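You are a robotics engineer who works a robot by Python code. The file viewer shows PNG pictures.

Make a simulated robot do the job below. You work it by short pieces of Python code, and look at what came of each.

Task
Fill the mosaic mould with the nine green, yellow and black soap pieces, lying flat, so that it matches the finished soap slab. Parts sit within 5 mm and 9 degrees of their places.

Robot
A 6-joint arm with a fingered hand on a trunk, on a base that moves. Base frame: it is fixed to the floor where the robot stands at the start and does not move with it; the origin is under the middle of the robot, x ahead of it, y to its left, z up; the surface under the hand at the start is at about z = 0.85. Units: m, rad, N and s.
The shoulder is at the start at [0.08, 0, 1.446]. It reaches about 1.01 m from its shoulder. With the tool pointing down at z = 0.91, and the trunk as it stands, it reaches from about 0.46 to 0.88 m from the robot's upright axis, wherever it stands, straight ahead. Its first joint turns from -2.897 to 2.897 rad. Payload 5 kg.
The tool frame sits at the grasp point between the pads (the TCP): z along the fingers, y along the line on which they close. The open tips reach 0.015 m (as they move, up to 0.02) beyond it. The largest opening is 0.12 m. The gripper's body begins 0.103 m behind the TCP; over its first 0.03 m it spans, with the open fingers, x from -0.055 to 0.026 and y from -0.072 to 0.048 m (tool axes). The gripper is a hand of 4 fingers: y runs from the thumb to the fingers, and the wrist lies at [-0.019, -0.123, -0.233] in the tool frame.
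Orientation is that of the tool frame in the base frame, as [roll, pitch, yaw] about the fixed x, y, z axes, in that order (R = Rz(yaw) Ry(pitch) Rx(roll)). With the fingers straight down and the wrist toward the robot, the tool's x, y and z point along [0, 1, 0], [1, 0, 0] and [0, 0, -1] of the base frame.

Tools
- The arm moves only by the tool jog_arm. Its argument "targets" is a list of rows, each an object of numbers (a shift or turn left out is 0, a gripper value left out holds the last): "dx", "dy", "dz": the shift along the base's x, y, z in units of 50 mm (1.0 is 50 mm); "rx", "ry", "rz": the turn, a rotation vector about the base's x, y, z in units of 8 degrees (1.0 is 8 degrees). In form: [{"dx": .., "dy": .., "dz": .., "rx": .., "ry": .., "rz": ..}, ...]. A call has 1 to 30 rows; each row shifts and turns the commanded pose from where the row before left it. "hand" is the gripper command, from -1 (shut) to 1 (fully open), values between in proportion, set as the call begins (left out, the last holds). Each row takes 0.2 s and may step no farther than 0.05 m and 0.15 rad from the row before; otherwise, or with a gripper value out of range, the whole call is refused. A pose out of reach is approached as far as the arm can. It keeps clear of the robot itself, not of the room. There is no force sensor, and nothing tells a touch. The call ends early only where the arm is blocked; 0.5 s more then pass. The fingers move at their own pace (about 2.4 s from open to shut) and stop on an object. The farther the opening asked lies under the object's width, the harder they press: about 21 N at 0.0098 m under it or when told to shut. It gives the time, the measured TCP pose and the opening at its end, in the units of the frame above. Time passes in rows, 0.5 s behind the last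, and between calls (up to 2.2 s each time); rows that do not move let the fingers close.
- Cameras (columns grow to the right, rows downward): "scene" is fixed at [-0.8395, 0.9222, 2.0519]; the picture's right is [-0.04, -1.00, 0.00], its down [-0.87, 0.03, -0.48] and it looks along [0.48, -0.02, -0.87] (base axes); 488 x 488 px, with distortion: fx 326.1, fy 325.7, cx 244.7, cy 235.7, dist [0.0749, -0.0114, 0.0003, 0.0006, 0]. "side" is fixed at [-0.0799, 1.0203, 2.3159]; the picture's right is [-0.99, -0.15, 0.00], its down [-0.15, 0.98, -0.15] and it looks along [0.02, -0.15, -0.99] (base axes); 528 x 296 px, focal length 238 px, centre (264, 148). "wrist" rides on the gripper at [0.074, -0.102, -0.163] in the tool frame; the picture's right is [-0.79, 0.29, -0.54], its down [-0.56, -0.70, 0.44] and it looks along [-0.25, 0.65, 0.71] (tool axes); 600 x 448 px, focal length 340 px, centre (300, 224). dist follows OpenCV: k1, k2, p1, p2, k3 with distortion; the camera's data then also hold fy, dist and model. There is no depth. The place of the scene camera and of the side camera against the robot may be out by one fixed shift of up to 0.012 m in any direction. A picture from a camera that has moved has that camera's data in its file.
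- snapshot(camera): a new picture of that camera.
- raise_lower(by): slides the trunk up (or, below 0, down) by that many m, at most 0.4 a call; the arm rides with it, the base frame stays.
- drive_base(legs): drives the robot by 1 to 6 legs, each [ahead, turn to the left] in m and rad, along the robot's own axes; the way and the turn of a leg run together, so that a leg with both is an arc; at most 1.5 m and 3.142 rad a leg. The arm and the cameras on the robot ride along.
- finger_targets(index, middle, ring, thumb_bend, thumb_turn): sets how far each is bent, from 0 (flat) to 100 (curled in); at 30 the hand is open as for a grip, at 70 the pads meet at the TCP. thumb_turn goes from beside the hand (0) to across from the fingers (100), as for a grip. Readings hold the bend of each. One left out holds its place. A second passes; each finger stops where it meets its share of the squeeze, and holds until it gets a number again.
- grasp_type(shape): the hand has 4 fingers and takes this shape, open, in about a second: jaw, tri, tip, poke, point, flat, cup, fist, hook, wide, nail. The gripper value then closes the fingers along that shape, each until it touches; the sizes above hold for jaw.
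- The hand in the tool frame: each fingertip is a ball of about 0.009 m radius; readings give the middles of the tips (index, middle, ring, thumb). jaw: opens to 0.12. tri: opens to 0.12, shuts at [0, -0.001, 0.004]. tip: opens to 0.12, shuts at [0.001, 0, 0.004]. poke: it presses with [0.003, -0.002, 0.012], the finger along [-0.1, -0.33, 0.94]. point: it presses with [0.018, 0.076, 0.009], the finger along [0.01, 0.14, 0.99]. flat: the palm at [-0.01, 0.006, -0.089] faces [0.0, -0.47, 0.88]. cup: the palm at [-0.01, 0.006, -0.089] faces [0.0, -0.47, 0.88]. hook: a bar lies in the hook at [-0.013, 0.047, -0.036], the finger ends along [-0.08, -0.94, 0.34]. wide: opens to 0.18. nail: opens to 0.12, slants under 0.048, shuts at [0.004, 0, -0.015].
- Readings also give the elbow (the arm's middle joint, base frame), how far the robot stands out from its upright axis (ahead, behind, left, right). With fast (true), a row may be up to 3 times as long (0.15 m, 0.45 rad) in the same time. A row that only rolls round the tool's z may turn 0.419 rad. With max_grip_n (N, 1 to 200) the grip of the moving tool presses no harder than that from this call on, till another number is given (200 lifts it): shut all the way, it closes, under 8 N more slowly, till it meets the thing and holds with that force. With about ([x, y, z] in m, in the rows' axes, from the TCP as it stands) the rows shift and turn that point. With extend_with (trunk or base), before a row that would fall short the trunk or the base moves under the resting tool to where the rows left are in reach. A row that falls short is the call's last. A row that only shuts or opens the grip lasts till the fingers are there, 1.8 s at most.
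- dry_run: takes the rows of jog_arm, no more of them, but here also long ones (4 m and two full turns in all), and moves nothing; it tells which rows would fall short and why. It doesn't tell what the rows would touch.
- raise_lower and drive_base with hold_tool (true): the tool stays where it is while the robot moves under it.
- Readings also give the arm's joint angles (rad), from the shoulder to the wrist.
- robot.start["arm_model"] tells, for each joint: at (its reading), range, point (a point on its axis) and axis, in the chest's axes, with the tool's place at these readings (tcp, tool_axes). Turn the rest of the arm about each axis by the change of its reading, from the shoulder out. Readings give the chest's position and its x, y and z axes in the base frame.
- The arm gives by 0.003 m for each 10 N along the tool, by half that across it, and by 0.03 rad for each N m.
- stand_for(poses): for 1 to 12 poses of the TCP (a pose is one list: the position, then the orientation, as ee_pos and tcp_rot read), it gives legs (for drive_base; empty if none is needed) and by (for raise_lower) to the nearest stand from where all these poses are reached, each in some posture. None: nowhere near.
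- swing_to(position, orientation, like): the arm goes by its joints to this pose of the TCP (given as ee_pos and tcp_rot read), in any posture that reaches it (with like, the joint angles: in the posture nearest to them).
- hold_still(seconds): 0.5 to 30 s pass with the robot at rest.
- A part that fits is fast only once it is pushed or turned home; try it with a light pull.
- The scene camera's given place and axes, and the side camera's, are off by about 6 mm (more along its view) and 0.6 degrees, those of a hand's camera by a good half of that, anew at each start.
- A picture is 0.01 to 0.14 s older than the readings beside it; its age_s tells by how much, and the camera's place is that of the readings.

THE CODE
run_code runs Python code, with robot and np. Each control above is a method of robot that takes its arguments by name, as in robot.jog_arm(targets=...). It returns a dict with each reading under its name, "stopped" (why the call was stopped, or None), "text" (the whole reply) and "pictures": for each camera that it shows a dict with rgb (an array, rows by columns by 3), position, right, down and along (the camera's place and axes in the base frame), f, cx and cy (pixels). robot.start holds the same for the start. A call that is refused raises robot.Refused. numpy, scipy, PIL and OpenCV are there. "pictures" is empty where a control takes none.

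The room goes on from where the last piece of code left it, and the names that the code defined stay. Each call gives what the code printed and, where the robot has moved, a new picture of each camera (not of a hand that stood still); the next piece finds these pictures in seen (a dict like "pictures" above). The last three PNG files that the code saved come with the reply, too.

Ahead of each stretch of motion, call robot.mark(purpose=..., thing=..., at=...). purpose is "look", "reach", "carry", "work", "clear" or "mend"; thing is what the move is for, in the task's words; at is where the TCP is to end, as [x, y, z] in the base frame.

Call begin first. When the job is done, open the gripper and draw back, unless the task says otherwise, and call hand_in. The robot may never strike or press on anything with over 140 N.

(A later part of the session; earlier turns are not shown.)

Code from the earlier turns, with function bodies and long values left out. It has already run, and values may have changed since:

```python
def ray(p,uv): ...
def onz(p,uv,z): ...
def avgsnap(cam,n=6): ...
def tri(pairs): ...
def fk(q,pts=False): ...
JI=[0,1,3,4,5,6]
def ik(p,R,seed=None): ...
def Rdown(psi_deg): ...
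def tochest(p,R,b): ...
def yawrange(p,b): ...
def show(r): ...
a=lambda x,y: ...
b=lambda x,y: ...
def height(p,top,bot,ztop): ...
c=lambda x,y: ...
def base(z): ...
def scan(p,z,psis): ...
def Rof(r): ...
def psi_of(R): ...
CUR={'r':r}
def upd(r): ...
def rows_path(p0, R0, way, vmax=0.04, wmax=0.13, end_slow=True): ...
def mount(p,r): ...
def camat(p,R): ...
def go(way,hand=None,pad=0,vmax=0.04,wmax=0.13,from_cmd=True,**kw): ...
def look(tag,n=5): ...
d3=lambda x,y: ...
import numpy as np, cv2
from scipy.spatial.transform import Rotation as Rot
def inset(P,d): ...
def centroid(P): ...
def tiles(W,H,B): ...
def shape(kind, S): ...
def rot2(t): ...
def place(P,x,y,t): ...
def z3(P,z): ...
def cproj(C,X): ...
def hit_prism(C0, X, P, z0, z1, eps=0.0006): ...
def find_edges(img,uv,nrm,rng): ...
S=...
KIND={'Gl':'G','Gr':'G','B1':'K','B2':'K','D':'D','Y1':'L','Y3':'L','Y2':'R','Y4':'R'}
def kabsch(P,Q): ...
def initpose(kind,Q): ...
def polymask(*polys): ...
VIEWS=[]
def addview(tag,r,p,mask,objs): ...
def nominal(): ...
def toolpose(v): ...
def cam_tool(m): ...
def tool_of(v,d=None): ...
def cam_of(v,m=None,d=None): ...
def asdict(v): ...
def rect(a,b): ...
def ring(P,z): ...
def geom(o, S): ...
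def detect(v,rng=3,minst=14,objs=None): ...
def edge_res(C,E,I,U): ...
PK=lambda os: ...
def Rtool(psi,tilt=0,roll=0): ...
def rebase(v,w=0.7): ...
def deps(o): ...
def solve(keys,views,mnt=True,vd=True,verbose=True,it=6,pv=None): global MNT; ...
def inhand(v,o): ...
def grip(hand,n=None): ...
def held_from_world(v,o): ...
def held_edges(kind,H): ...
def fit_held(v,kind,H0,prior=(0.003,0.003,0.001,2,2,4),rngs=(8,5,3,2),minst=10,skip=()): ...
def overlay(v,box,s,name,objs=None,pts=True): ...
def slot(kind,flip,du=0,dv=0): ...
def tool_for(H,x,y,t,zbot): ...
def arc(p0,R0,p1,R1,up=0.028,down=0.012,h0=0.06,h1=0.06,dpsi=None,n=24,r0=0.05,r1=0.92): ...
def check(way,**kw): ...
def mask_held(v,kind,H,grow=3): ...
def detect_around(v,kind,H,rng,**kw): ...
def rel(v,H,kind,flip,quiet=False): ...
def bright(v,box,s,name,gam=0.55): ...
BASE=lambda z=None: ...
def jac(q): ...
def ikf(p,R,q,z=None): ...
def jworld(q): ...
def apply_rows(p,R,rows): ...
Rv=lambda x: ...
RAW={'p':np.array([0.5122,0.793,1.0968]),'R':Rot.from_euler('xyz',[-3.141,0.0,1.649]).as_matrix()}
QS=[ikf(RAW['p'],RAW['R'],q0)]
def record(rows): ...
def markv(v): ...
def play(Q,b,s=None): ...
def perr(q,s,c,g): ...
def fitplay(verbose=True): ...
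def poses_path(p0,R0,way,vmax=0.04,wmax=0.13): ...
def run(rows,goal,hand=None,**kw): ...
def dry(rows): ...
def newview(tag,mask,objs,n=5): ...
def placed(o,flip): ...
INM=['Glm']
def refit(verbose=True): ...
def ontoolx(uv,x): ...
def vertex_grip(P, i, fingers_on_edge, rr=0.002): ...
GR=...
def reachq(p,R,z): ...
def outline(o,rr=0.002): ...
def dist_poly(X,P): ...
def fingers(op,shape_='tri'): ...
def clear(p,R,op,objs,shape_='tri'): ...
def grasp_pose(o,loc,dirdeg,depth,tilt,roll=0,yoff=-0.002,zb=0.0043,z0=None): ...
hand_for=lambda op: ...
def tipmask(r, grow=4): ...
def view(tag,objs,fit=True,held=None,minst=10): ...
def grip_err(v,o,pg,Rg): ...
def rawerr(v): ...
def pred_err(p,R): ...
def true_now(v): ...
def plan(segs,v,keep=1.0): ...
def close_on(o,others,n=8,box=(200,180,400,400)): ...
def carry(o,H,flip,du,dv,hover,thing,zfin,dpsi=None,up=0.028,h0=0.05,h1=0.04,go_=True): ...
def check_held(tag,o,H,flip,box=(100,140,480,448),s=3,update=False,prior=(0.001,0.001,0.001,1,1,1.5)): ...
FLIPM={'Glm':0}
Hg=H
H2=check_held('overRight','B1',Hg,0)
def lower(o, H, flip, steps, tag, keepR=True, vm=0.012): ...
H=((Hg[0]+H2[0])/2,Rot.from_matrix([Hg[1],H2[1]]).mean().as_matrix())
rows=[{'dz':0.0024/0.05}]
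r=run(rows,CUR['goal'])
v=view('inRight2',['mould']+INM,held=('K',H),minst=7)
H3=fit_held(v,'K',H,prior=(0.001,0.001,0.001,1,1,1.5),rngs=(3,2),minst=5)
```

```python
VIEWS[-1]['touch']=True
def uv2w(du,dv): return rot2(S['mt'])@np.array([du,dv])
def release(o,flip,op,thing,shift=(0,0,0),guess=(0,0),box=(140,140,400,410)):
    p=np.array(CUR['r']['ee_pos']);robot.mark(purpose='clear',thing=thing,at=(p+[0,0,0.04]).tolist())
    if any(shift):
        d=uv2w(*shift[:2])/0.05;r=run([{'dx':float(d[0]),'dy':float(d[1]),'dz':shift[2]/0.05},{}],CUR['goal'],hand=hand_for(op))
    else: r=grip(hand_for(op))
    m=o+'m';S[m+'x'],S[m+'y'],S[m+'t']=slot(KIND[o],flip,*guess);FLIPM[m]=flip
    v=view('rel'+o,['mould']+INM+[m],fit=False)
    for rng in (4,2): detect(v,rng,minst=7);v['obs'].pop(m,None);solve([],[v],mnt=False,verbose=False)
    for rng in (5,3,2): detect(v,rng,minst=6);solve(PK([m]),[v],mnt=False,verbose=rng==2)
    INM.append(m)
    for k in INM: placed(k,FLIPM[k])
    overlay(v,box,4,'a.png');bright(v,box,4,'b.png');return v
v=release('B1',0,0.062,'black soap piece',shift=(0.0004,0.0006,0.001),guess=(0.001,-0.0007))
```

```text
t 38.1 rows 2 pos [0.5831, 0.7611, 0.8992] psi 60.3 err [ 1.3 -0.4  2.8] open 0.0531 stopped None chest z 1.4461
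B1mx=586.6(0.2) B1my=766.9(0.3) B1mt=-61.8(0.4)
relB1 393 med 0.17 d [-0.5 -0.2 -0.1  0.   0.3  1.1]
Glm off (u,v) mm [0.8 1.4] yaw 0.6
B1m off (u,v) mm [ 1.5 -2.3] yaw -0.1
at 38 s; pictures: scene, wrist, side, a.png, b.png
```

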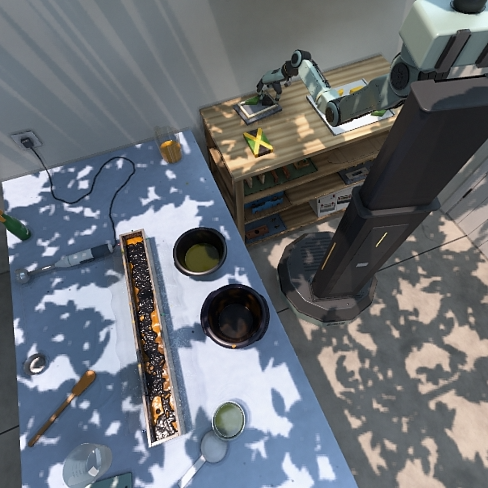

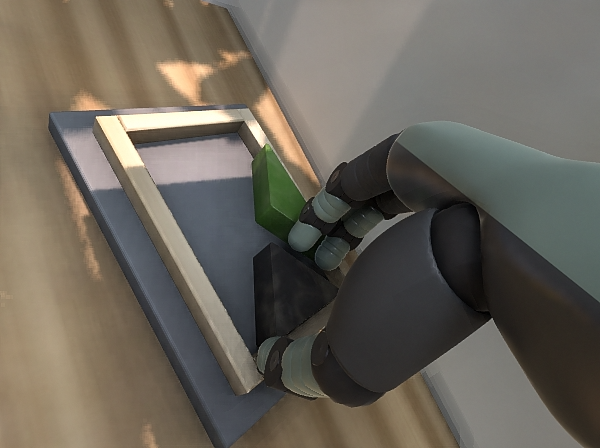

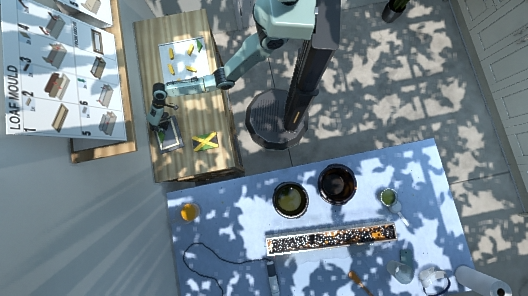

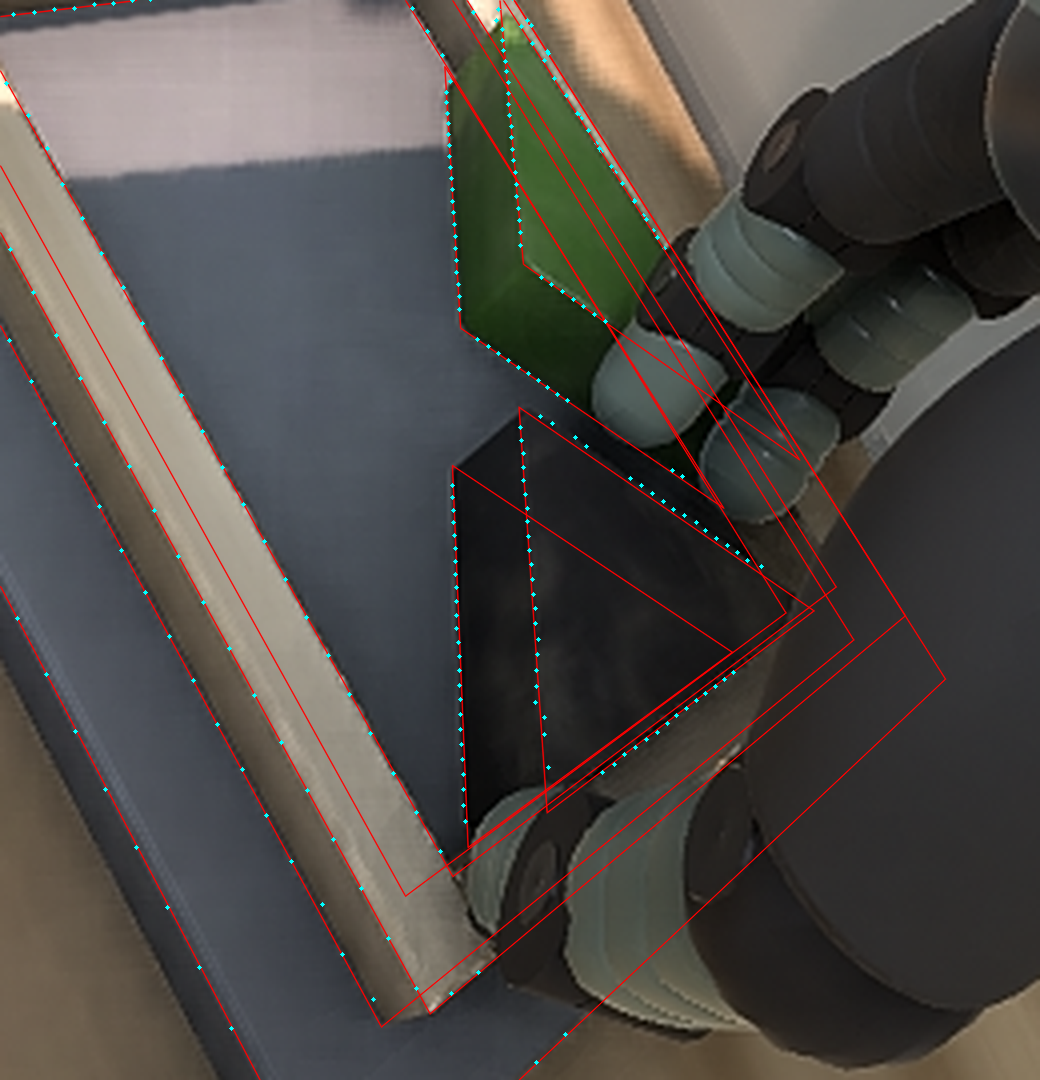

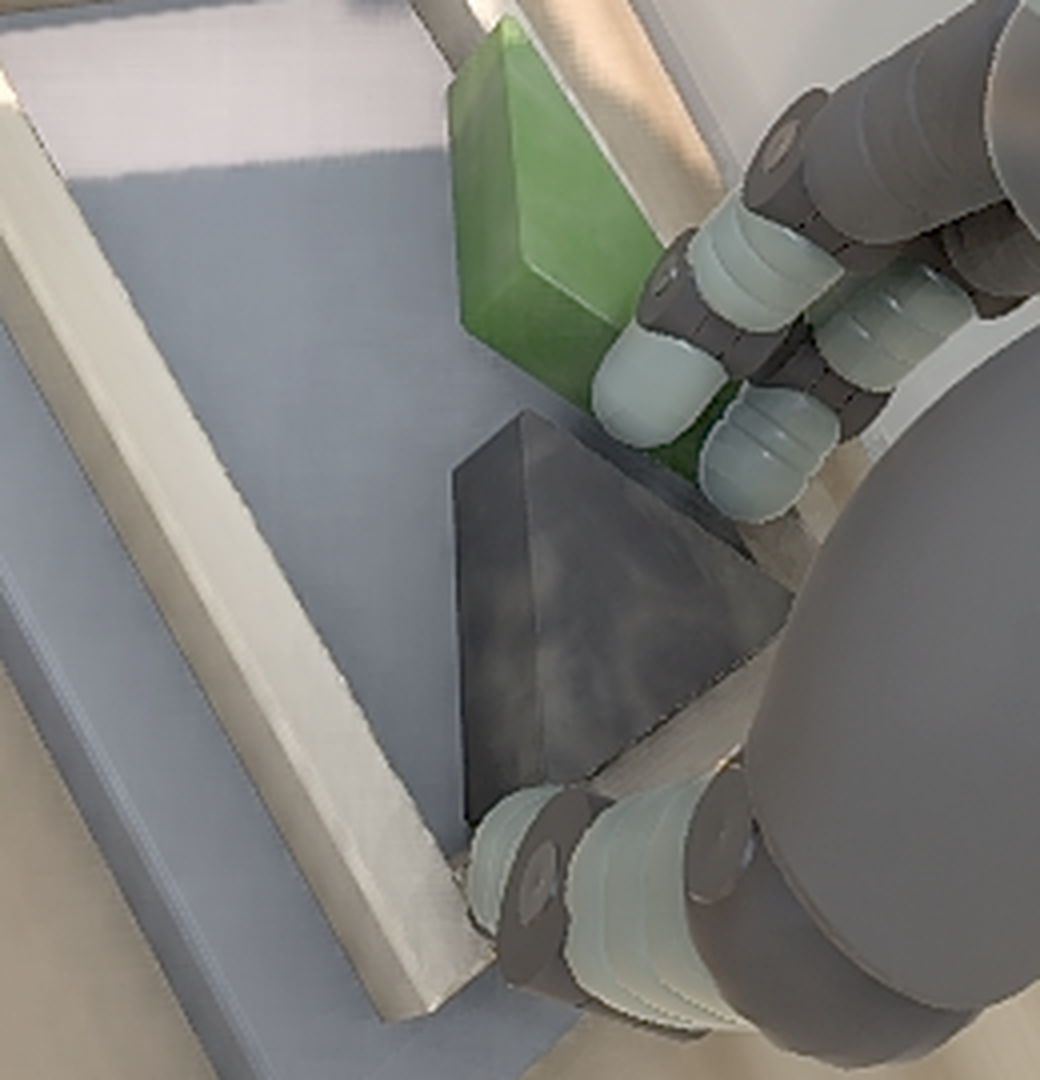

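```python
VIEWS[-1]['touch']=True
print(CUR['r']['fingertips'],CUR['r']['bend'])
robot.mark(purpose='clear',thing='black soap piece',at=[0.583,0.761,0.954])
r=upd(robot.raise_lower(by=0.054));print(r['text'])
BZ=r['chest position'][2];RAW['p']=RAW['p']+[0,0,BZ-1.4453];QS.append(ikf(RAW['p'],RAW['R'],QS[-1]))
v=view('upRight',['mould']+INM,minst=6);print(np.round(rawerr(v)*1000,1))
refit()
for k in INM: placed(k,FLIPM[k])
overlay(v,(60,140,400,448),4,'a.png')
```

```text
[[0.0117, 0.0362, 0.0053], [-0.0111, 0.0362, 0.0051], [-0.0332, -0.0049, -0.0768], [0.0018, -0.036, 0.0036]] [52.0, 52.0, 100.0, 52.0, 100.0]
time_s: 39.5
ee_pos: [0.5829, 0.7603, 0.9528]
tcp_rot: [3.101, 0.002, 2.623]
opening: 0.0626
shape: tri
bend: [49.0, 49.0, 95.0, 49.0, 100.0]
fingertips: [[0.0116, 0.0396, 0.0044], [-0.0107, 0.0405, 0.0048], [-0.0329, -0.009, -0.064], [0.0003, -0.0424, 0.0033]]
joint angles: [-0.29, 0.555, 0.0, 1.145, 0.447, -1.173, -0.747]
elbow: [0.2158, 0.5146, 1.1721]
trunk travel left (down, up): [-0.779, 0.061]
robot x, y, heading: [-0.098, 0.4156, 0.077]
stands out: [0.771, 0.296, 0.357, 0.338]
chest position: [-0.0972, 0.4186, 1.4992]
chest axes: [[0.9969, 0.0786, -0.0001], [-0.0786, 0.9969, -0.0001], [0.0001, 0.0001, 1.0]]

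upRight 482 med 0.15 d [-0.7  0.3 -0.1  0.2  0.5  0.6]
[-0.5 -2.5 -0.7  3.4  5.4  2.6]
W=148.5(1.2) H=91.1(0.8) B=21.7(0.3) g=0.4(0.1) T=22.9(0.1) ztray=859.6(0.6) mx=561.2(0.4) my=818.8(0.3) mt=-61.7(0.1) Li=150.9(0.2) Wi=92.9(0.2) ww=11.7(0.1) zrim=883.1(0.6) zfl=868.8(0.6) bl=208.6(0.3) bw=149.5(0.3) zslab=877.6(3.3) sx=320.0(1.0) sy=827.5(1.7) st=20.7(0.1) Glx=415.8(0.4) Gly=383.1(0.4) Glt=-71.5(0.2) B1x=610.6(0.4) B1y=487.2(0.3) B1t=-153.1(0.2) B2x=472.1(0.4) B2y=451.6(0.3) B2t=-57.3(0.2) Dx=557.7(0.4) Dy=464.8(0.3) Dt=178.3(0.8) Y1x=650.1(0.5) Y1y=293.5(0.5) Y1t=-99.9(0.5) Y2x=627.5(0.4) Y2y=398.7(0.4) Y2t=152.3(0.4) Y3x=502.0(0.4) Y3y=376.3(0.4) Y3t=141.2(0.5) Grx=483.7(0.5) Gry=207.8(0.5) Grt=-70.9(0.2) Y4x=532.5(0.5) Y4y=246.2(0.6) Y4t=-69.5(0.4) Glmx=593.2(0.4) Glmy=835.1(0.3) Glmt=-61.0(0.2) B1mx=586.7(0.4) B1my=766.8(0.3) B1mt=-61.7(0.3)
mount mm [-0.1926  2.4451  3.7491] deg [ 0.3662  0.0436 -0.139 ] sd [0.3 0.4 0.5 0.3 0.2 0.3] tips [[-0.4, 0.3], [0.2, 0.1], [0.5, -0.7], [-0.7, 0.7], [-0.1, -0.9], [-0.4, -0.3]]
inRight2 309 med 0.14 d [ 0.2 -0.  -0.3 -0.2  0.2  0.4]
relB1 393 med 0.13 d [-0.4 -0.4 -0.   0.2  0.1  0.6]
upRight 482 med 0.14 d [-0.6  0.1 -0.1  0.1  0.2  0.2]
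Glm off (u,v) mm [0.8 1.4] yaw 0.7
B1m off (u,v) mm [ 1.4 -2.2] yaw -0.0
at 40 s; pictures: scene, wrist, side, a.png
```

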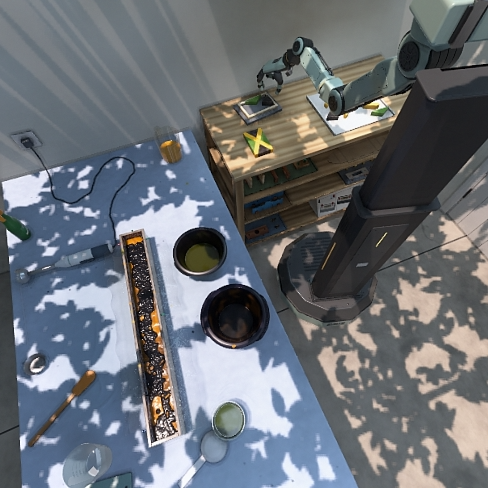

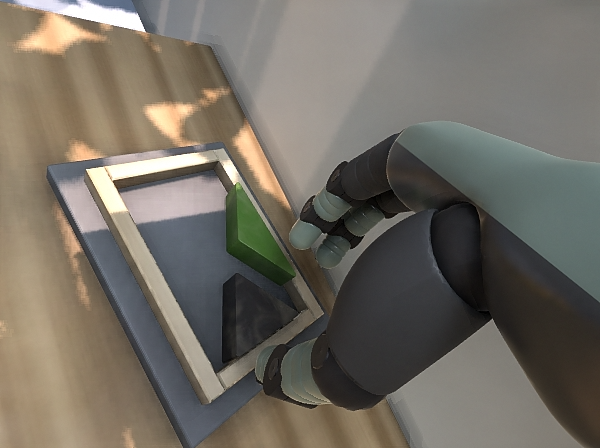

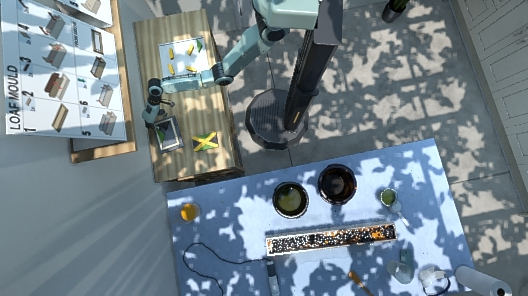

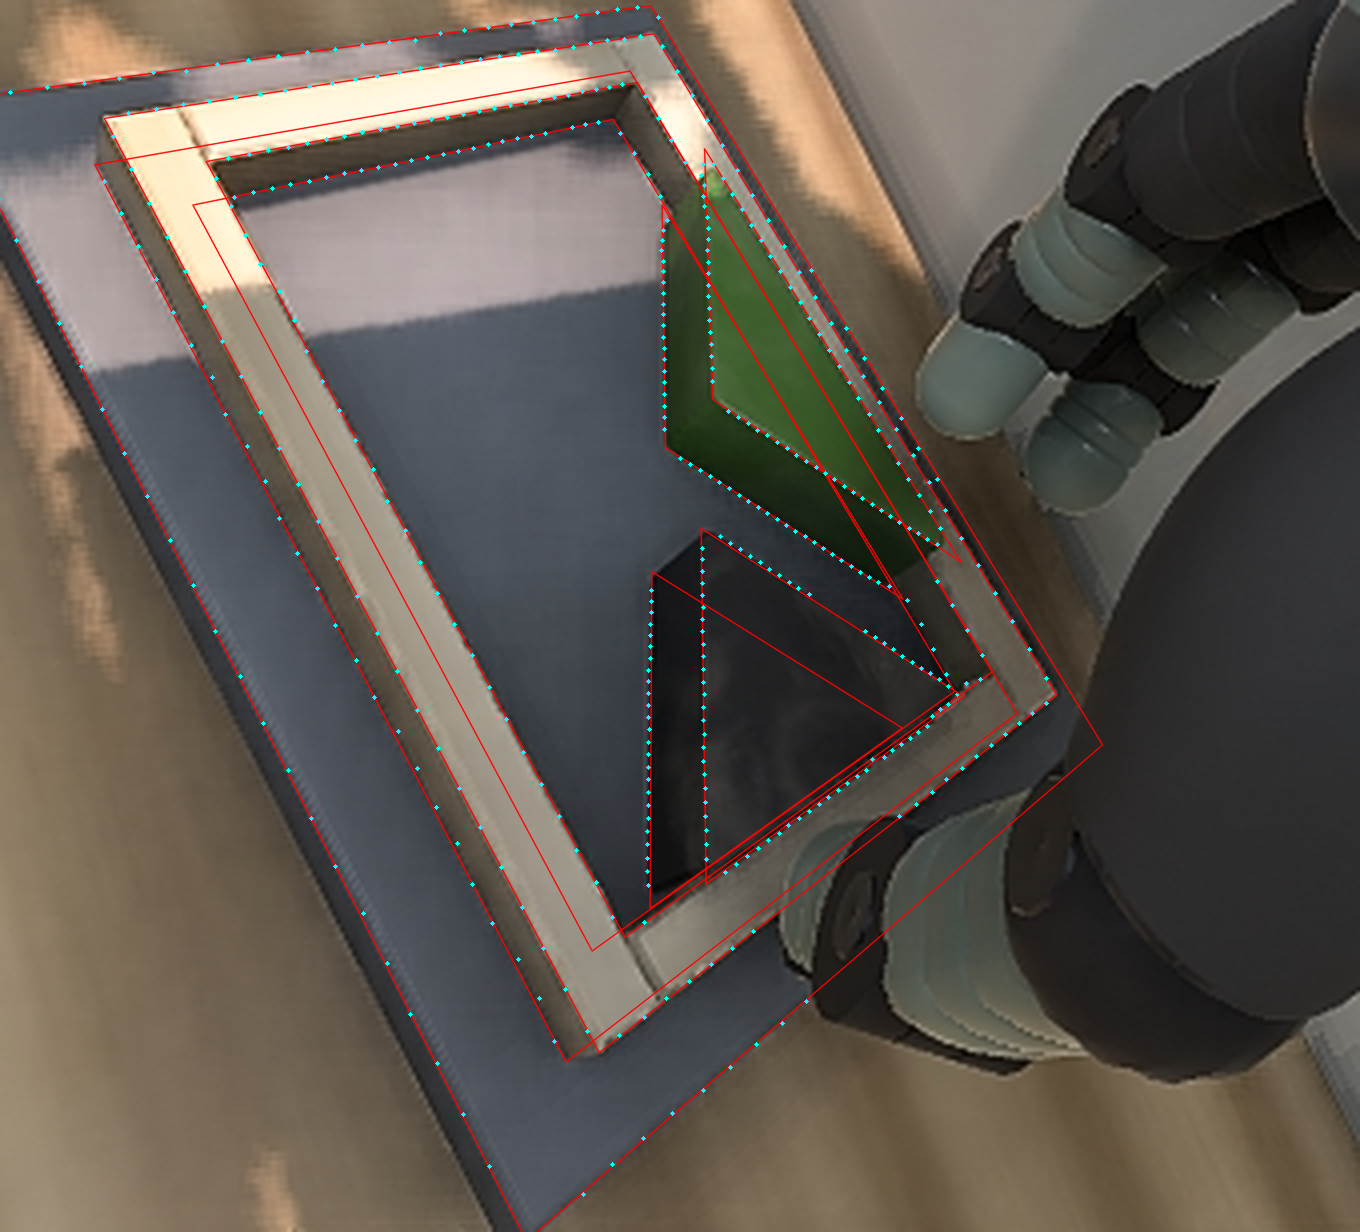

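```python
v=VIEWS[-1];v['touch']=True
e=rawerr(v)-pred_err(RAW['p'],RAW['R']);print(e*1000);RAW['p']=RAW['p']+e[:3];markv(v)
BASE=lambda z=None:(-0.0972,0.4186,np.degrees(np.arctan2(0.0786,0.9969)),BZ if z is None else z)
def grasp2(o,g,dthumb,tilt,roll=0,yoff=-0.001):
    p,R=grasp_pose(o,g[0],g[1],0.004,tilt,roll,yoff);th=p+R@np.array([0,-g[2]/2-0.008,0.003])
    p[2]+=(S['zfl'] if o[-1] in 'mn' else S['ztray'])+S['T']-dthumb-th[2];return p,R
def joints_of(rows):
    q=QS[-1];out=[]
    for p,R in apply_rows(RAW['p'],RAW['R'],rows): q=ikf(p,R,q);out.append(q[JI])
    return np.array(out)
GR['Gr']=vertex_grip(shape('G',S)[0],0,False)
pg,Rg=grasp2('Gr',GR['Gr'],0.0035,5,yoff=0.0);print(pg,psi_of(Rg),clear(pg,Rg,0.033,['Gr','Y4']))
p0,R0_,_=true_now(v)
def plan(segs,v,keep=1.0,wmax=0.13):
    p,R,e0=true_now(v);PS=[];pp_,RR_=p,R
    for way_,vm in segs:
        PS+=poses_path(pp_,RR_,way_,vm,wmax);pp_,RR_=PS[-1]
    e1=keep*e0+(1-keep)*pred_err(*PS[-1]);rows=[];rp,rR=RAW['p'],RAW['R']
    L=np.cumsum([np.linalg.norm(b_[0]-a_[0]) for a_,b_ in zip([(p,R)]+PS,PS)])+1e-9
    for (p,R),l in zip(PS,L/L[-1]):
        e=e0+(e1-e0)*np.clip((l-0.1)/0.7,0,1);p2,R2=p-e[:3],Rv(-e[3:])@R
        d=(p2-rp)/0.05;t=np.degrees(Rot.from_matrix(R2@rR.T).as_rotvec())/8;rp,rR=p2,R2
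        rows.append({k:float(x) for k,x in zip(('dx','dy','dz','rx','ry','rz'),np.r_[d,t])})
    return rows,PS[-1]
dps=psi_of(Rg)-psi_of(R0_);print(dps)
way=arc(p0,R0_,pg+[0,0,0.024],Rg,up=0,down=0,h0=0.0,h1=0.035,dpsi=dps,r0=0,r1=1.0,n=40)
rows,goal=plan([(way,0.04)],v,keep=0,wmax=0.146)
J=joints_of(rows);print(np.c_[np.array([p for p,_ in apply_rows(RAW['p'],RAW['R'],rows)]),J].round(2));dry(rows)
```

```text
[-0.9488 -1.0145 -1.4345  3.5453  3.1704  2.0702]
[0.4808 0.2068 0.8801] -160.9494605357295 {'thumb-Gr': 4.4, 'thumb-Y4': 2.5, 'index-Gr': 2.9, 'middle-Gr': 3.1}
-221.296833072742
[[ 0.58  0.76  0.95 -0.3   0.53  1.2   0.38 -1.15 -0.64]
 [ 0.58  0.75  0.95 -0.31  0.48  1.28  0.29 -1.13 -0.47]
 [ 0.58  0.73  0.95 -0.32  0.43  1.35  0.19 -1.13 -0.3 ]
 [ 0.57  0.71  0.95 -0.32  0.39  1.41  0.08 -1.14 -0.14]
 [ 0.57  0.69  0.95 -0.33  0.36  1.47 -0.01 -1.16  0.01]
 [ 0.57  0.67  0.95 -0.33  0.33  1.52 -0.11 -1.19  0.16]
 [ 0.56  0.65  0.95 -0.32  0.3   1.55 -0.2  -1.22  0.3 ]
 [ 0.56  0.63  0.95 -0.32  0.28  1.58 -0.27 -1.26  0.43]
 [ 0.55  0.6   0.95 -0.31  0.27  1.6  -0.35 -1.31  0.56]
 [ 0.55  0.58  0.95 -0.3   0.26  1.61 -0.41 -1.37  0.68]
 [ 0.54  0.56  0.94 -0.28  0.25  1.62 -0.46 -1.42  0.79]
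 [ 0.54  0.53  0.94 -0.26  0.25  1.62 -0.51 -1.48  0.9 ]
 [ 0.54  0.51  0.94 -0.24  0.25  1.61 -0.54 -1.53  1.  ]
 [ 0.53  0.48  0.94 -0.21  0.26  1.6  -0.57 -1.59  1.09]
 [ 0.53  0.46  0.94 -0.18  0.27  1.58 -0.59 -1.65  1.18]
 [ 0.52  0.43  0.94 -0.14  0.28  1.56 -0.61 -1.7   1.27]
 [ 0.52  0.41  0.94 -0.1   0.3   1.53 -0.62 -1.75  1.36]
 [ 0.51  0.38  0.93 -0.06  0.32  1.5  -0.62 -1.8   1.45]
 [ 0.51  0.36  0.93 -0.01  0.34  1.46 -0.62 -1.84  1.54]
 [ 0.5   0.34  0.93  0.03  0.37  1.42 -0.61 -1.88  1.63]
 [ 0.5   0.31  0.93  0.08  0.4   1.37 -0.59 -1.91  1.73]
 [ 0.5   0.29  0.93  0.13  0.43  1.32 -0.57 -1.94  1.83]
 [ 0.49  0.27  0.92  0.18  0.46  1.26 -0.54 -1.97  1.93]
 [ 0.49  0.25  0.92  0.23  0.5   1.19 -0.51 -1.99  2.04]
 [ 0.49  0.23  0.92  0.27  0.54  1.12 -0.47 -2.    2.15]
 [ 0.48  0.22  0.91  0.31  0.58  1.03 -0.42 -2.    2.27]
 [ 0.48  0.21  0.91  0.35  0.62  0.95 -0.36 -2.    2.41]
 [ 0.48  0.21  0.9   0.35  0.63  0.91 -0.34 -2.    2.47]]
28 rows ok
at 40 s; pictures: scene, wrist, side
```

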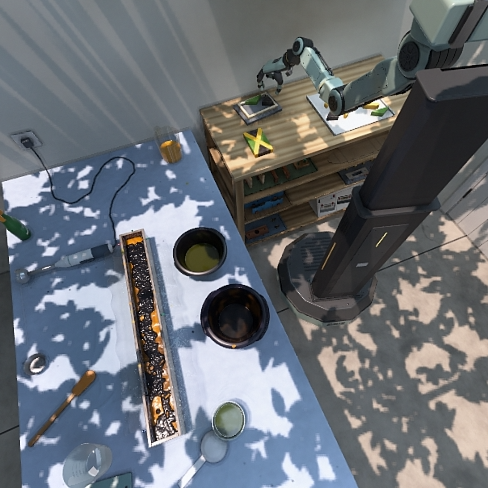

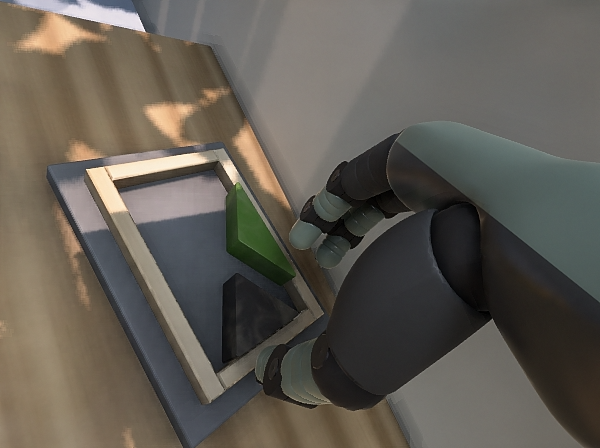

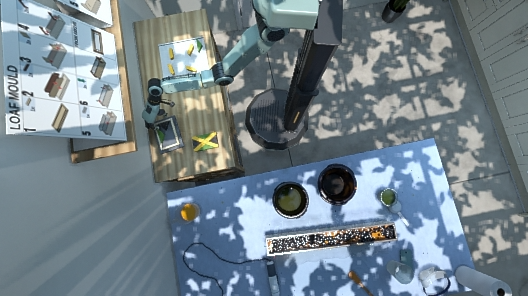

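```python
for o,g in (('Gr',GR['Gr']),('B2',GR['B2'])):
  for z in (1.499,1.53,1.555):
    print(o,z)
    for tilt,roll in ((-3,0),(0,0),(5,0),(10,0),(5,5),(5,-5),(0,6),(0,-6),(4,-9),(4,9)):
        p,R=grasp2(o,g,0.0035,tilt,roll);print('  ',tilt,roll,reachq(p,R,z),reachq(p+[0,0,0.024],R,z))
```

```text
Gr 1.499
   -3 0 (array([ 0.39, -1.83,  2.58]), 0) (array([ 0.61, -1.97,  2.52]), 0)
   0 0 (array([ 0.61, -1.89,  2.53]), 0) (array([ 0.75, -1.99,  2.49]), 0)
   5 0 (array([ 0.81, -1.92,  2.49]), 0) (array([ 0.91, -2.  ,  2.46]), 0)
   10 0 (array([ 0.96, -1.91,  2.47]), 0) (array([ 1.05, -1.99,  2.44]), 0)
   5 5 (array([ 0.89, -1.91,  2.54]), 0) (array([ 0.98, -1.99,  2.5 ]), 0)
   5 -5 (array([ 0.71, -1.91,  2.45]), 0) (array([ 0.83, -2.  ,  2.43]), 0)
   0 6 (array([ 0.72, -1.9 ,  2.58]), 0) (array([ 0.84, -1.99,  2.54]), 0)
   0 -6 (array([ 0.39, -1.83,  2.5 ]), 0) (array([ 0.61, -1.97,  2.45]), 0)
   4 -9 (array([ 0.55, -1.88,  2.43]), 0) (array([ 0.7 , -1.99,  2.4 ]), 0)
   4 9 (array([ 0.9 , -1.9 ,  2.58]), 0) (array([ 1.  , -1.98,  2.54]), 0)
Gr 1.53
   -3 0 (array([ 0.09, -1.64,  2.65]), 15) (array([ 0.18, -1.72,  2.62]), 1)
   0 0 (array([-0.03, -1.53,  2.67]), 7) (array([ 0.55, -1.86,  2.55]), 0)
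   5 0 (array([ 0.64, -1.79,  2.54]), 0) (array([ 0.78, -1.89,  2.5 ]), 0)
   10 0 (array([ 0.83, -1.81,  2.5 ]), 0) (array([ 0.93, -1.89,  2.47]), 0)
   5 5 (array([ 0.73, -1.8 ,  2.58]), 0) (array([ 0.86, -1.89,  2.55]), 0)
   5 -5 (array([ 0.48, -1.76,  2.5 ]), 0) (array([ 0.67, -1.88,  2.46]), 0)
   0 6 (array([ 0.49, -1.76,  2.65]), 0) (array([ 0.68, -1.88,  2.6 ]), 0)
   0 -6 (array([ 0.  , -1.59,  2.57]), 17) (array([ 0.21, -1.73,  2.53]), 1)
   4 -9 (array([ 0.24, -1.68,  2.48]), 6) (array([ 0.48, -1.84,  2.44]), 0)
   4 9 (array([ 0.75, -1.79,  2.63]), 0) (array([ 0.87, -1.88,  2.59]), 0)
Gr 1.555
   -3 0 (array([ 0.48, -1.82,  2.59]), 34) (array([ 0.08, -1.64,  2.65]), 16)
   0 0 (array([ 0.02, -1.53,  2.66]), 19) (array([ 0.3, -1.7,  2.6]), 3)
   5 0 (array([ 0.38, -1.63,  2.59]), 0) (array([ 0.63, -1.79,  2.54]), 0)
   10 0 (array([ 0.68, -1.71,  2.53]), 0) (array([ 0.82, -1.8 ,  2.5 ]), 0)
   5 5 (array([ 0.55, -1.68,  2.63]), 0) (array([ 0.73, -1.8 ,  2.58]), 0)
   5 -5 (array([ 0.06, -1.51,  2.56]), 9) (array([ 0.47, -1.75,  2.5 ]), 0)
   0 6 (array([ 0.2 , -1.59,  2.72]), 7) (array([ 0.48, -1.75,  2.65]), 0)
   0 -6 (array([ 0.26, -1.7 ,  2.54]), 28) (array([-0.  , -1.59,  2.57]), 18)
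   4 -9 (array([ 0.36, -1.72,  2.47]), 22) (array([ 0.49, -1.81,  2.45]), 14)
   4 9 (array([ 0.58, -1.68,  2.68]), 0) (array([ 0.74, -1.79,  2.63]), 0)
B2 1.499
   -3 0 (array([ 1.13, -2.02,  2.17]), 0) (array([ 1.21, -2.08,  2.13]), 0)
   0 0 (array([ 1.19, -2.01,  2.16]), 0) (array([ 1.26, -2.07,  2.12]), 0)
   5 0 (array([ 1.27, -1.98,  2.14]), 0) (array([ 1.34, -2.05,  2.11]), 0)
   10 0 (array([ 1.35, -1.95,  2.12]), 0) (array([ 1.41, -2.02,  2.09]), 0)
   5 5 (array([ 1.33, -1.95,  2.19]), 0) (array([ 1.4 , -2.01,  2.15]), 0)
   5 -5 (array([ 1.2 , -2.01,  2.1 ]), 0) (array([ 1.27, -2.08,  2.07]), 0)
   0 6 (array([ 1.26, -1.97,  2.22]), 0) (array([ 1.33, -2.03,  2.18]), 0)
   0 -6 (array([ 1.1 , -2.03,  2.11]), 0) (array([ 1.18, -2.1 ,  2.07]), 0)
   4 -9 (array([ 1.11, -2.03,  2.07]), 0) (array([ 1.19, -2.1 ,  2.04]), 0)
   4 9 (array([ 1.36, -1.92,  2.23]), 0) (array([ 1.43, -1.98,  2.19]), 0)
B2 1.53
   -3 0 (array([ 1.01, -1.93,  2.23]), 0) (array([ 1.11, -2.  ,  2.19]), 0)
   0 0 (array([ 1.08, -1.92,  2.21]), 0) (array([ 1.17, -1.99,  2.17]), 0)
   5 0 (array([ 1.17, -1.9 ,  2.19]), 0) (array([ 1.25, -1.96,  2.15]), 0)
   10 0 (array([ 1.25, -1.87,  2.16]), 0) (array([ 1.32, -1.94,  2.13]), 0)
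   5 5 (array([ 1.23, -1.86,  2.23]), 0) (array([ 1.31, -1.93,  2.2 ]), 0)
   5 -5 (array([ 1.09, -1.92,  2.14]), 0) (array([ 1.18, -1.99,  2.11]), 0)
   0 6 (array([ 1.15, -1.89,  2.27]), 0) (array([ 1.24, -1.95,  2.23]), 0)
   0 -6 (array([ 0.98, -1.94,  2.16]), 0) (array([ 1.07, -2.01,  2.12]), 0)
   4 -9 (array([ 1.  , -1.94,  2.11]), 0) (array([ 1.09, -2.01,  2.08]), 0)
   4 9 (array([ 1.26, -1.84,  2.28]), 0) (array([ 1.34, -1.91,  2.24]), 0)
B2 1.555
   -3 0 (array([ 0.9 , -1.85,  2.28]), 0) (array([ 1.01, -1.93,  2.23]), 0)
   0 0 (array([ 0.97, -1.84,  2.26]), 0) (array([ 1.07, -1.92,  2.21]), 0)
   5 0 (array([ 1.08, -1.82,  2.22]), 0) (array([ 1.17, -1.89,  2.19]), 0)
   10 0 (array([ 1.16, -1.8 ,  2.19]), 0) (array([ 1.25, -1.87,  2.16]), 0)
   5 5 (array([ 1.14, -1.79,  2.27]), 0) (array([ 1.23, -1.86,  2.24]), 0)
   5 -5 (array([ 0.99, -1.85,  2.18]), 0) (array([ 1.09, -1.92,  2.14]), 0)
   0 6 (array([ 1.06, -1.82,  2.32]), 0) (array([ 1.15, -1.89,  2.28]), 0)
   0 -6 (array([ 0.86, -1.86,  2.2 ]), 0) (array([ 0.97, -1.94,  2.16]), 0)
   4 -9 (array([ 0.89, -1.86,  2.15]), 0) (array([ 0.99, -1.94,  2.12]), 0)
   4 9 (array([ 1.17, -1.77,  2.33]), 0) (array([ 1.25, -1.84,  2.29]), 0)
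at 40 s; pictures: none, as the robot has not moved
```

```python
v=VIEWS[-1]
pg,Rg=grasp2('Gr',GR['Gr'],0.0035,6,3,yoff=0.0);print(pg,psi_of(Rg),clear(pg,Rg,0.033,['Gr','Y4']))
p0,R0_,_=true_now(v);dps=psi_of(Rg)-psi_of(R0_)
way=arc(p0,R0_,pg+[0,0,0.0255],Rg,up=0,down=0,h0=0.0,h1=0.028,dpsi=dps,r0=0,r1=1.0,n=40)
rows,goal=plan([(way,0.04)],v,keep=0,wmax=0.146)
print(joints_of(rows)[-8:,4],np.array([p for p,_ in apply_rows(RAW['p'],RAW['R'],rows)])[-8:,2])
if dry(rows):
    robot.mark(purpose='reach',thing='green soap piece',at=pg.tolist())
    r=run(rows,goal,hand=hand_for(0.034));print(r['fingertips'],r['joint angles'],r['chest position'])
    v=view('hoverGr',['Gr','Y4','Y3','Y1','Y2','B2','D'])
    refit();print(np.round(rawerr(v)*1000,1))
    pg,Rg=grasp2('Gr',GR['Gr'],0.0035,6,3,yoff=0.0);grip_err(v,'Gr',pg,Rg)
    overlay(v,(100,140,520,448),3,'a.png')
```

```text
[0.4806 0.207  0.8797] -160.6342950635359 {'thumb-Gr': 4.3, 'thumb-Y4': 2.7, 'index-Gr': 2.9, 'middle-Gr': 2.9}
[-1.8867 -1.9177 -1.9442 -1.9655 -1.9811 -1.9905 -1.9933 -1.9927] [0.9263 0.924  0.9215 0.9187 0.9156 0.9119 0.9074 0.9051]
28 rows ok
t 45.9 rows 28 pos [0.4821, 0.2057, 0.908] psi -160.8 err [ 1.5 -1.3  2.8] open 0.0342 stopped None chest z 1.4992
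[[0.0118, 0.0263, 0.0048], [-0.0108, 0.0259, 0.0053], [-0.0329, -0.009, -0.064], [-0.0009, -0.0279, 0.0028]] [0.34, 0.599, 0.0, 0.984, -0.368, -1.997, 2.484] [-0.0972, 0.4183, 1.4992]

hoverGr 138 med 0.22 d [0.1 0.5 0.1 0.2 0.1 0.2]
W=148.6(1.1) H=91.1(0.7) B=21.7(0.2) g=0.4(0.1) T=23.0(0.1) ztray=859.5(0.5) mx=561.2(0.4) my=818.8(0.3) mt=-61.7(0.1) Li=150.9(0.2) Wi=92.9(0.2) ww=11.7(0.1) zrim=883.1(0.5) zfl=868.7(0.6) bl=208.7(0.3) bw=149.5(0.3) zslab=877.4(3.1) sx=320.1(1.0) sy=827.5(1.7) st=20.6(0.1) Glx=415.8(0.3) Gly=382.9(0.3) Glt=-71.5(0.2) B1x=610.6(0.3) B1y=487.1(0.3) B1t=-153.1(0.2) B2x=472.1(0.3) B2y=451.5(0.3) B2t=-57.3(0.2) Dx=557.6(0.3) Dy=464.7(0.3) Dt=178.3(0.8) Y1x=650.1(0.4) Y1y=293.4(0.5) Y1t=-99.9(0.5) Y2x=627.5(0.4) Y2y=398.6(0.4) Y2t=152.3(0.4) Y3x=502.0(0.3) Y3y=376.1(0.3) Y3t=141.2(0.5) Grx=483.7(0.4) Gry=207.6(0.4) Grt=-71.0(0.2) Y4x=532.5(0.3) Y4y=246.0(0.4) Y4t=-69.5(0.3) Glmx=593.2(0.4) Glmy=835.1(0.3) Glmt=-61.0(0.2) B1mx=586.7(0.4) B1my=766.8(0.3) B1mt=-61.7(0.3)
mount mm [-0.2176  2.4163  3.7188] deg [ 0.3706  0.0409 -0.138 ] sd [0.3 0.3 0.5 0.3 0.2 0.3] tips [[-0.4, 0.3], [0.1, 0.0], [0.5, -0.7], [-0.7, 0.6], [-0.2, -1.0], [-0.5, -0.4]]
relB1 393 med 0.13 d [-0.5 -0.4 -0.   0.2  0.1  0.6]
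upRight 482 med 0.14 d [-0.6  0.1 -0.1  0.1  0.2  0.2]
hoverGr 138 med 0.18 d [0.  0.3 0.1 0.1 0.1 0.1]
[ 1.2 -1.4  2.7 -2.7  1.7 -0.9]
tool off the planned pose (tool axes) mm [  3.1  -3.5 -27.8] deg [-0.1  0.1  0. ]
at 46 s; pictures: scene, wrist, side, a.png
```

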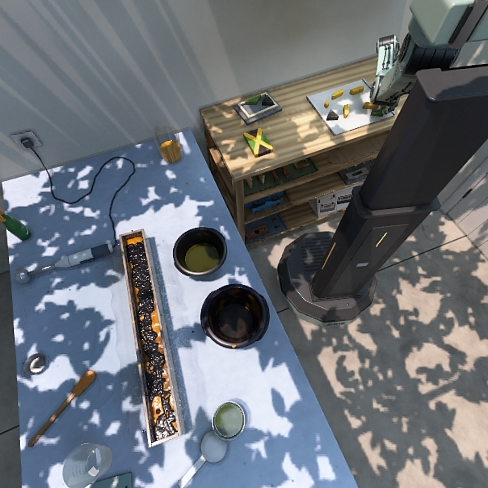

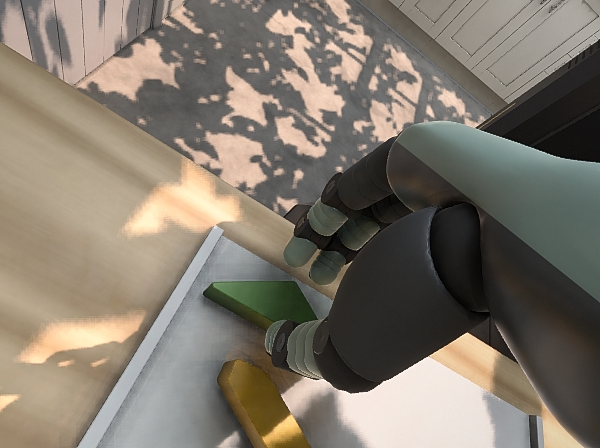

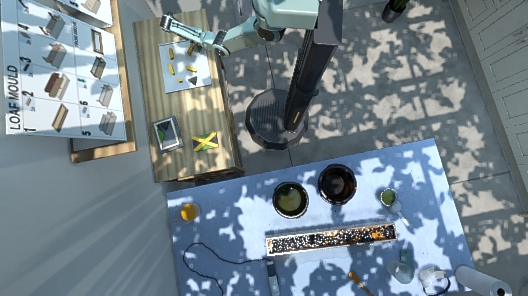

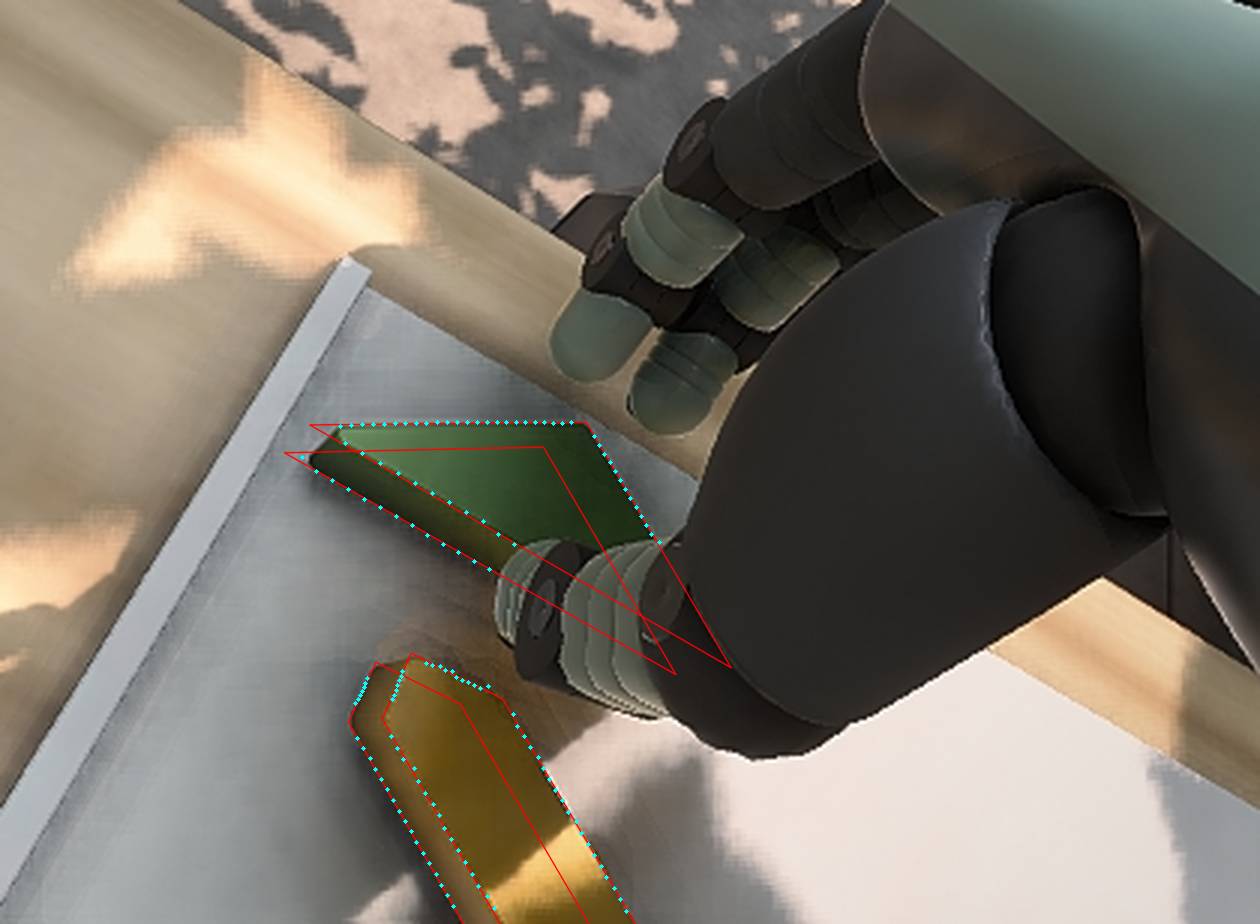

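```python
v=VIEWS[-1]
pg,Rg=grasp2('Gr',GR['Gr'],0.0035,6,3,yoff=-0.0008)
rows,goal=plan([([(pg+[0,0,0.018],Rg)],0.02),([(pg,Rg)],0.02)],v)
r=run(rows,goal);print(r['fingertips'])
v=view('atGr',['Gr','Y4','Y3','Y1','Y2','B2','D']);grip_err(v,'Gr',pg,Rg)
p,R=tool_of(v);print('tip middles under the top',np.round((S['ztray']+S['T']-(p+np.array(r['fingertips'])@R.T)[:,2])*1000,1))
overlay(v,(160,180,400,448),4,'a.png')
```

```text
t 46.8 rows 2 pos [0.4791, 0.2071, 0.8792] psi -160.8 err [-0.8  0.6 -0.5] open 0.0342 stopped None chest z 1.4992
[[0.0118, 0.0263, 0.0048], [-0.0108, 0.0259, 0.0053], [-0.0329, -0.009, -0.064], [-0.0009, -0.0279, 0.0028]]

atGr 109 med 0.18 d [-0.3  0.7  0.1  0.1  0.1  0.4]
tool off the planned pose (tool axes) mm [-1.   1.1  0.5] deg [-0.1  0.2  0. ]
tip middles under the top [ 10.2  11.9 -59.2   3.4]
at 47 s; pictures: scene, wrist, side, a.png
```

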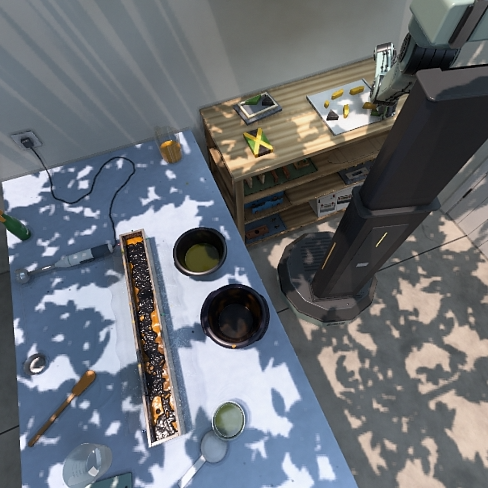

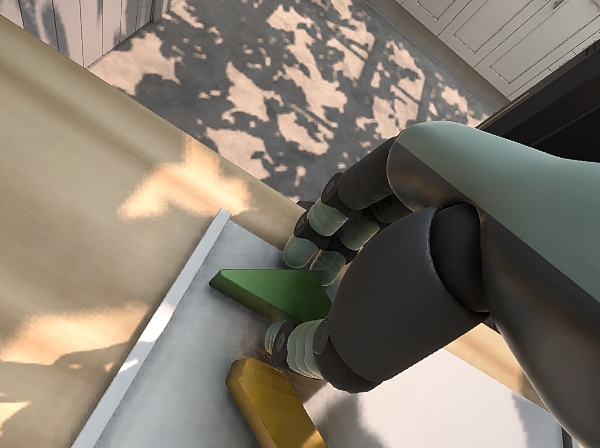

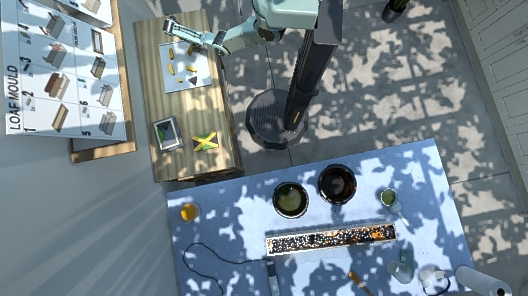

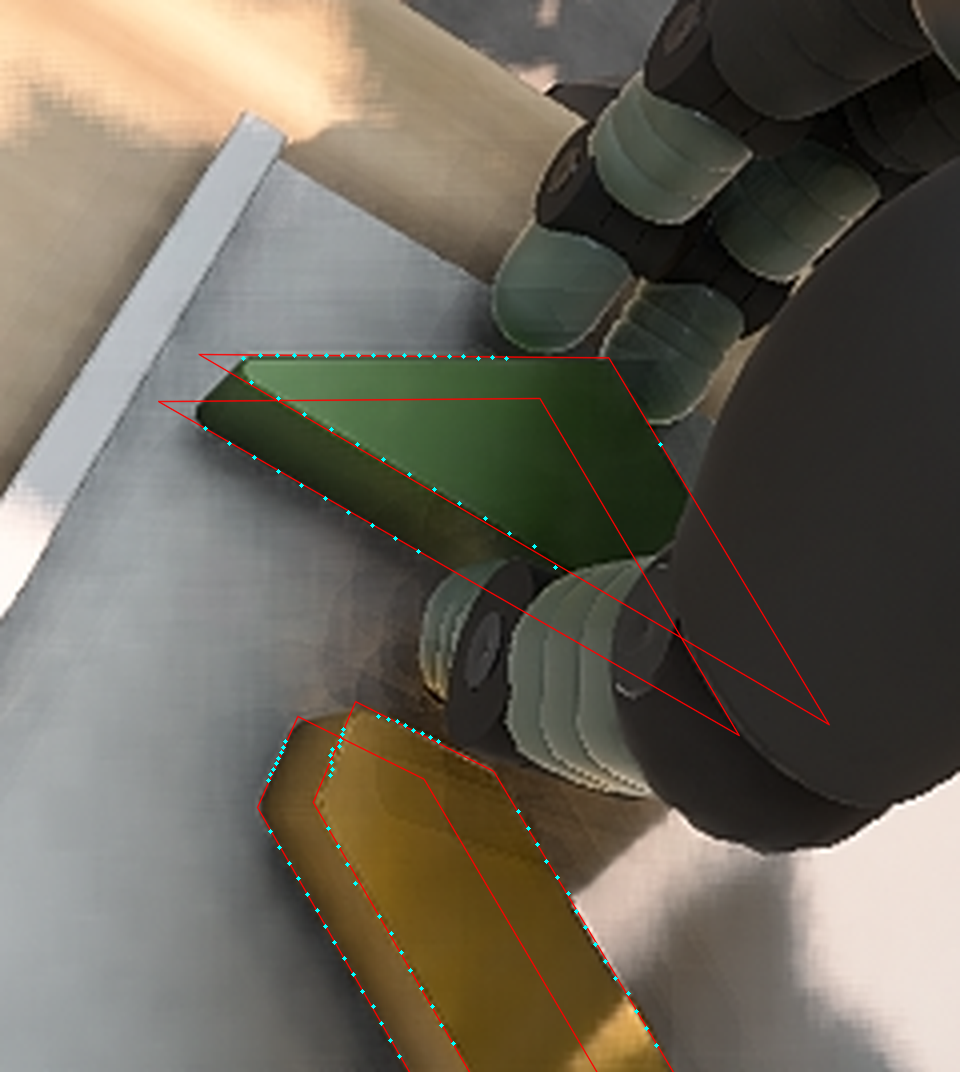

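```python
H=close_on('Gr',['Y4','Y3'],box=(180,200,380,400))
bright(VIEWS[-1],(180,200,380,400),5,'b.png',0.5)
```

```text
t 48.1 pos [0.4787, 0.2074, 0.8794] open 0.0242 bend [62.0, 63.0, 98.0, 62.0, 100.0] tips [[0.0121, 0.0196, 0.0045], [-0.0108, 0.0206, 0.0036], [-0.0333, -0.0077, -0.071], [0.0001, -0.022, 0.0037]] stopped None
held: change mm [-0.4 -1.8  0.1] deg [ 1.2 -0.  -0.1] sd [0.4 0.3 0.5 0.5 1.  0.6] in tool [ 1.3 -3.5 -2.7] edges [17 14  0  0 14] med 0.11
at 48 s; pictures: scene, wrist, side, a.png, b.png
```

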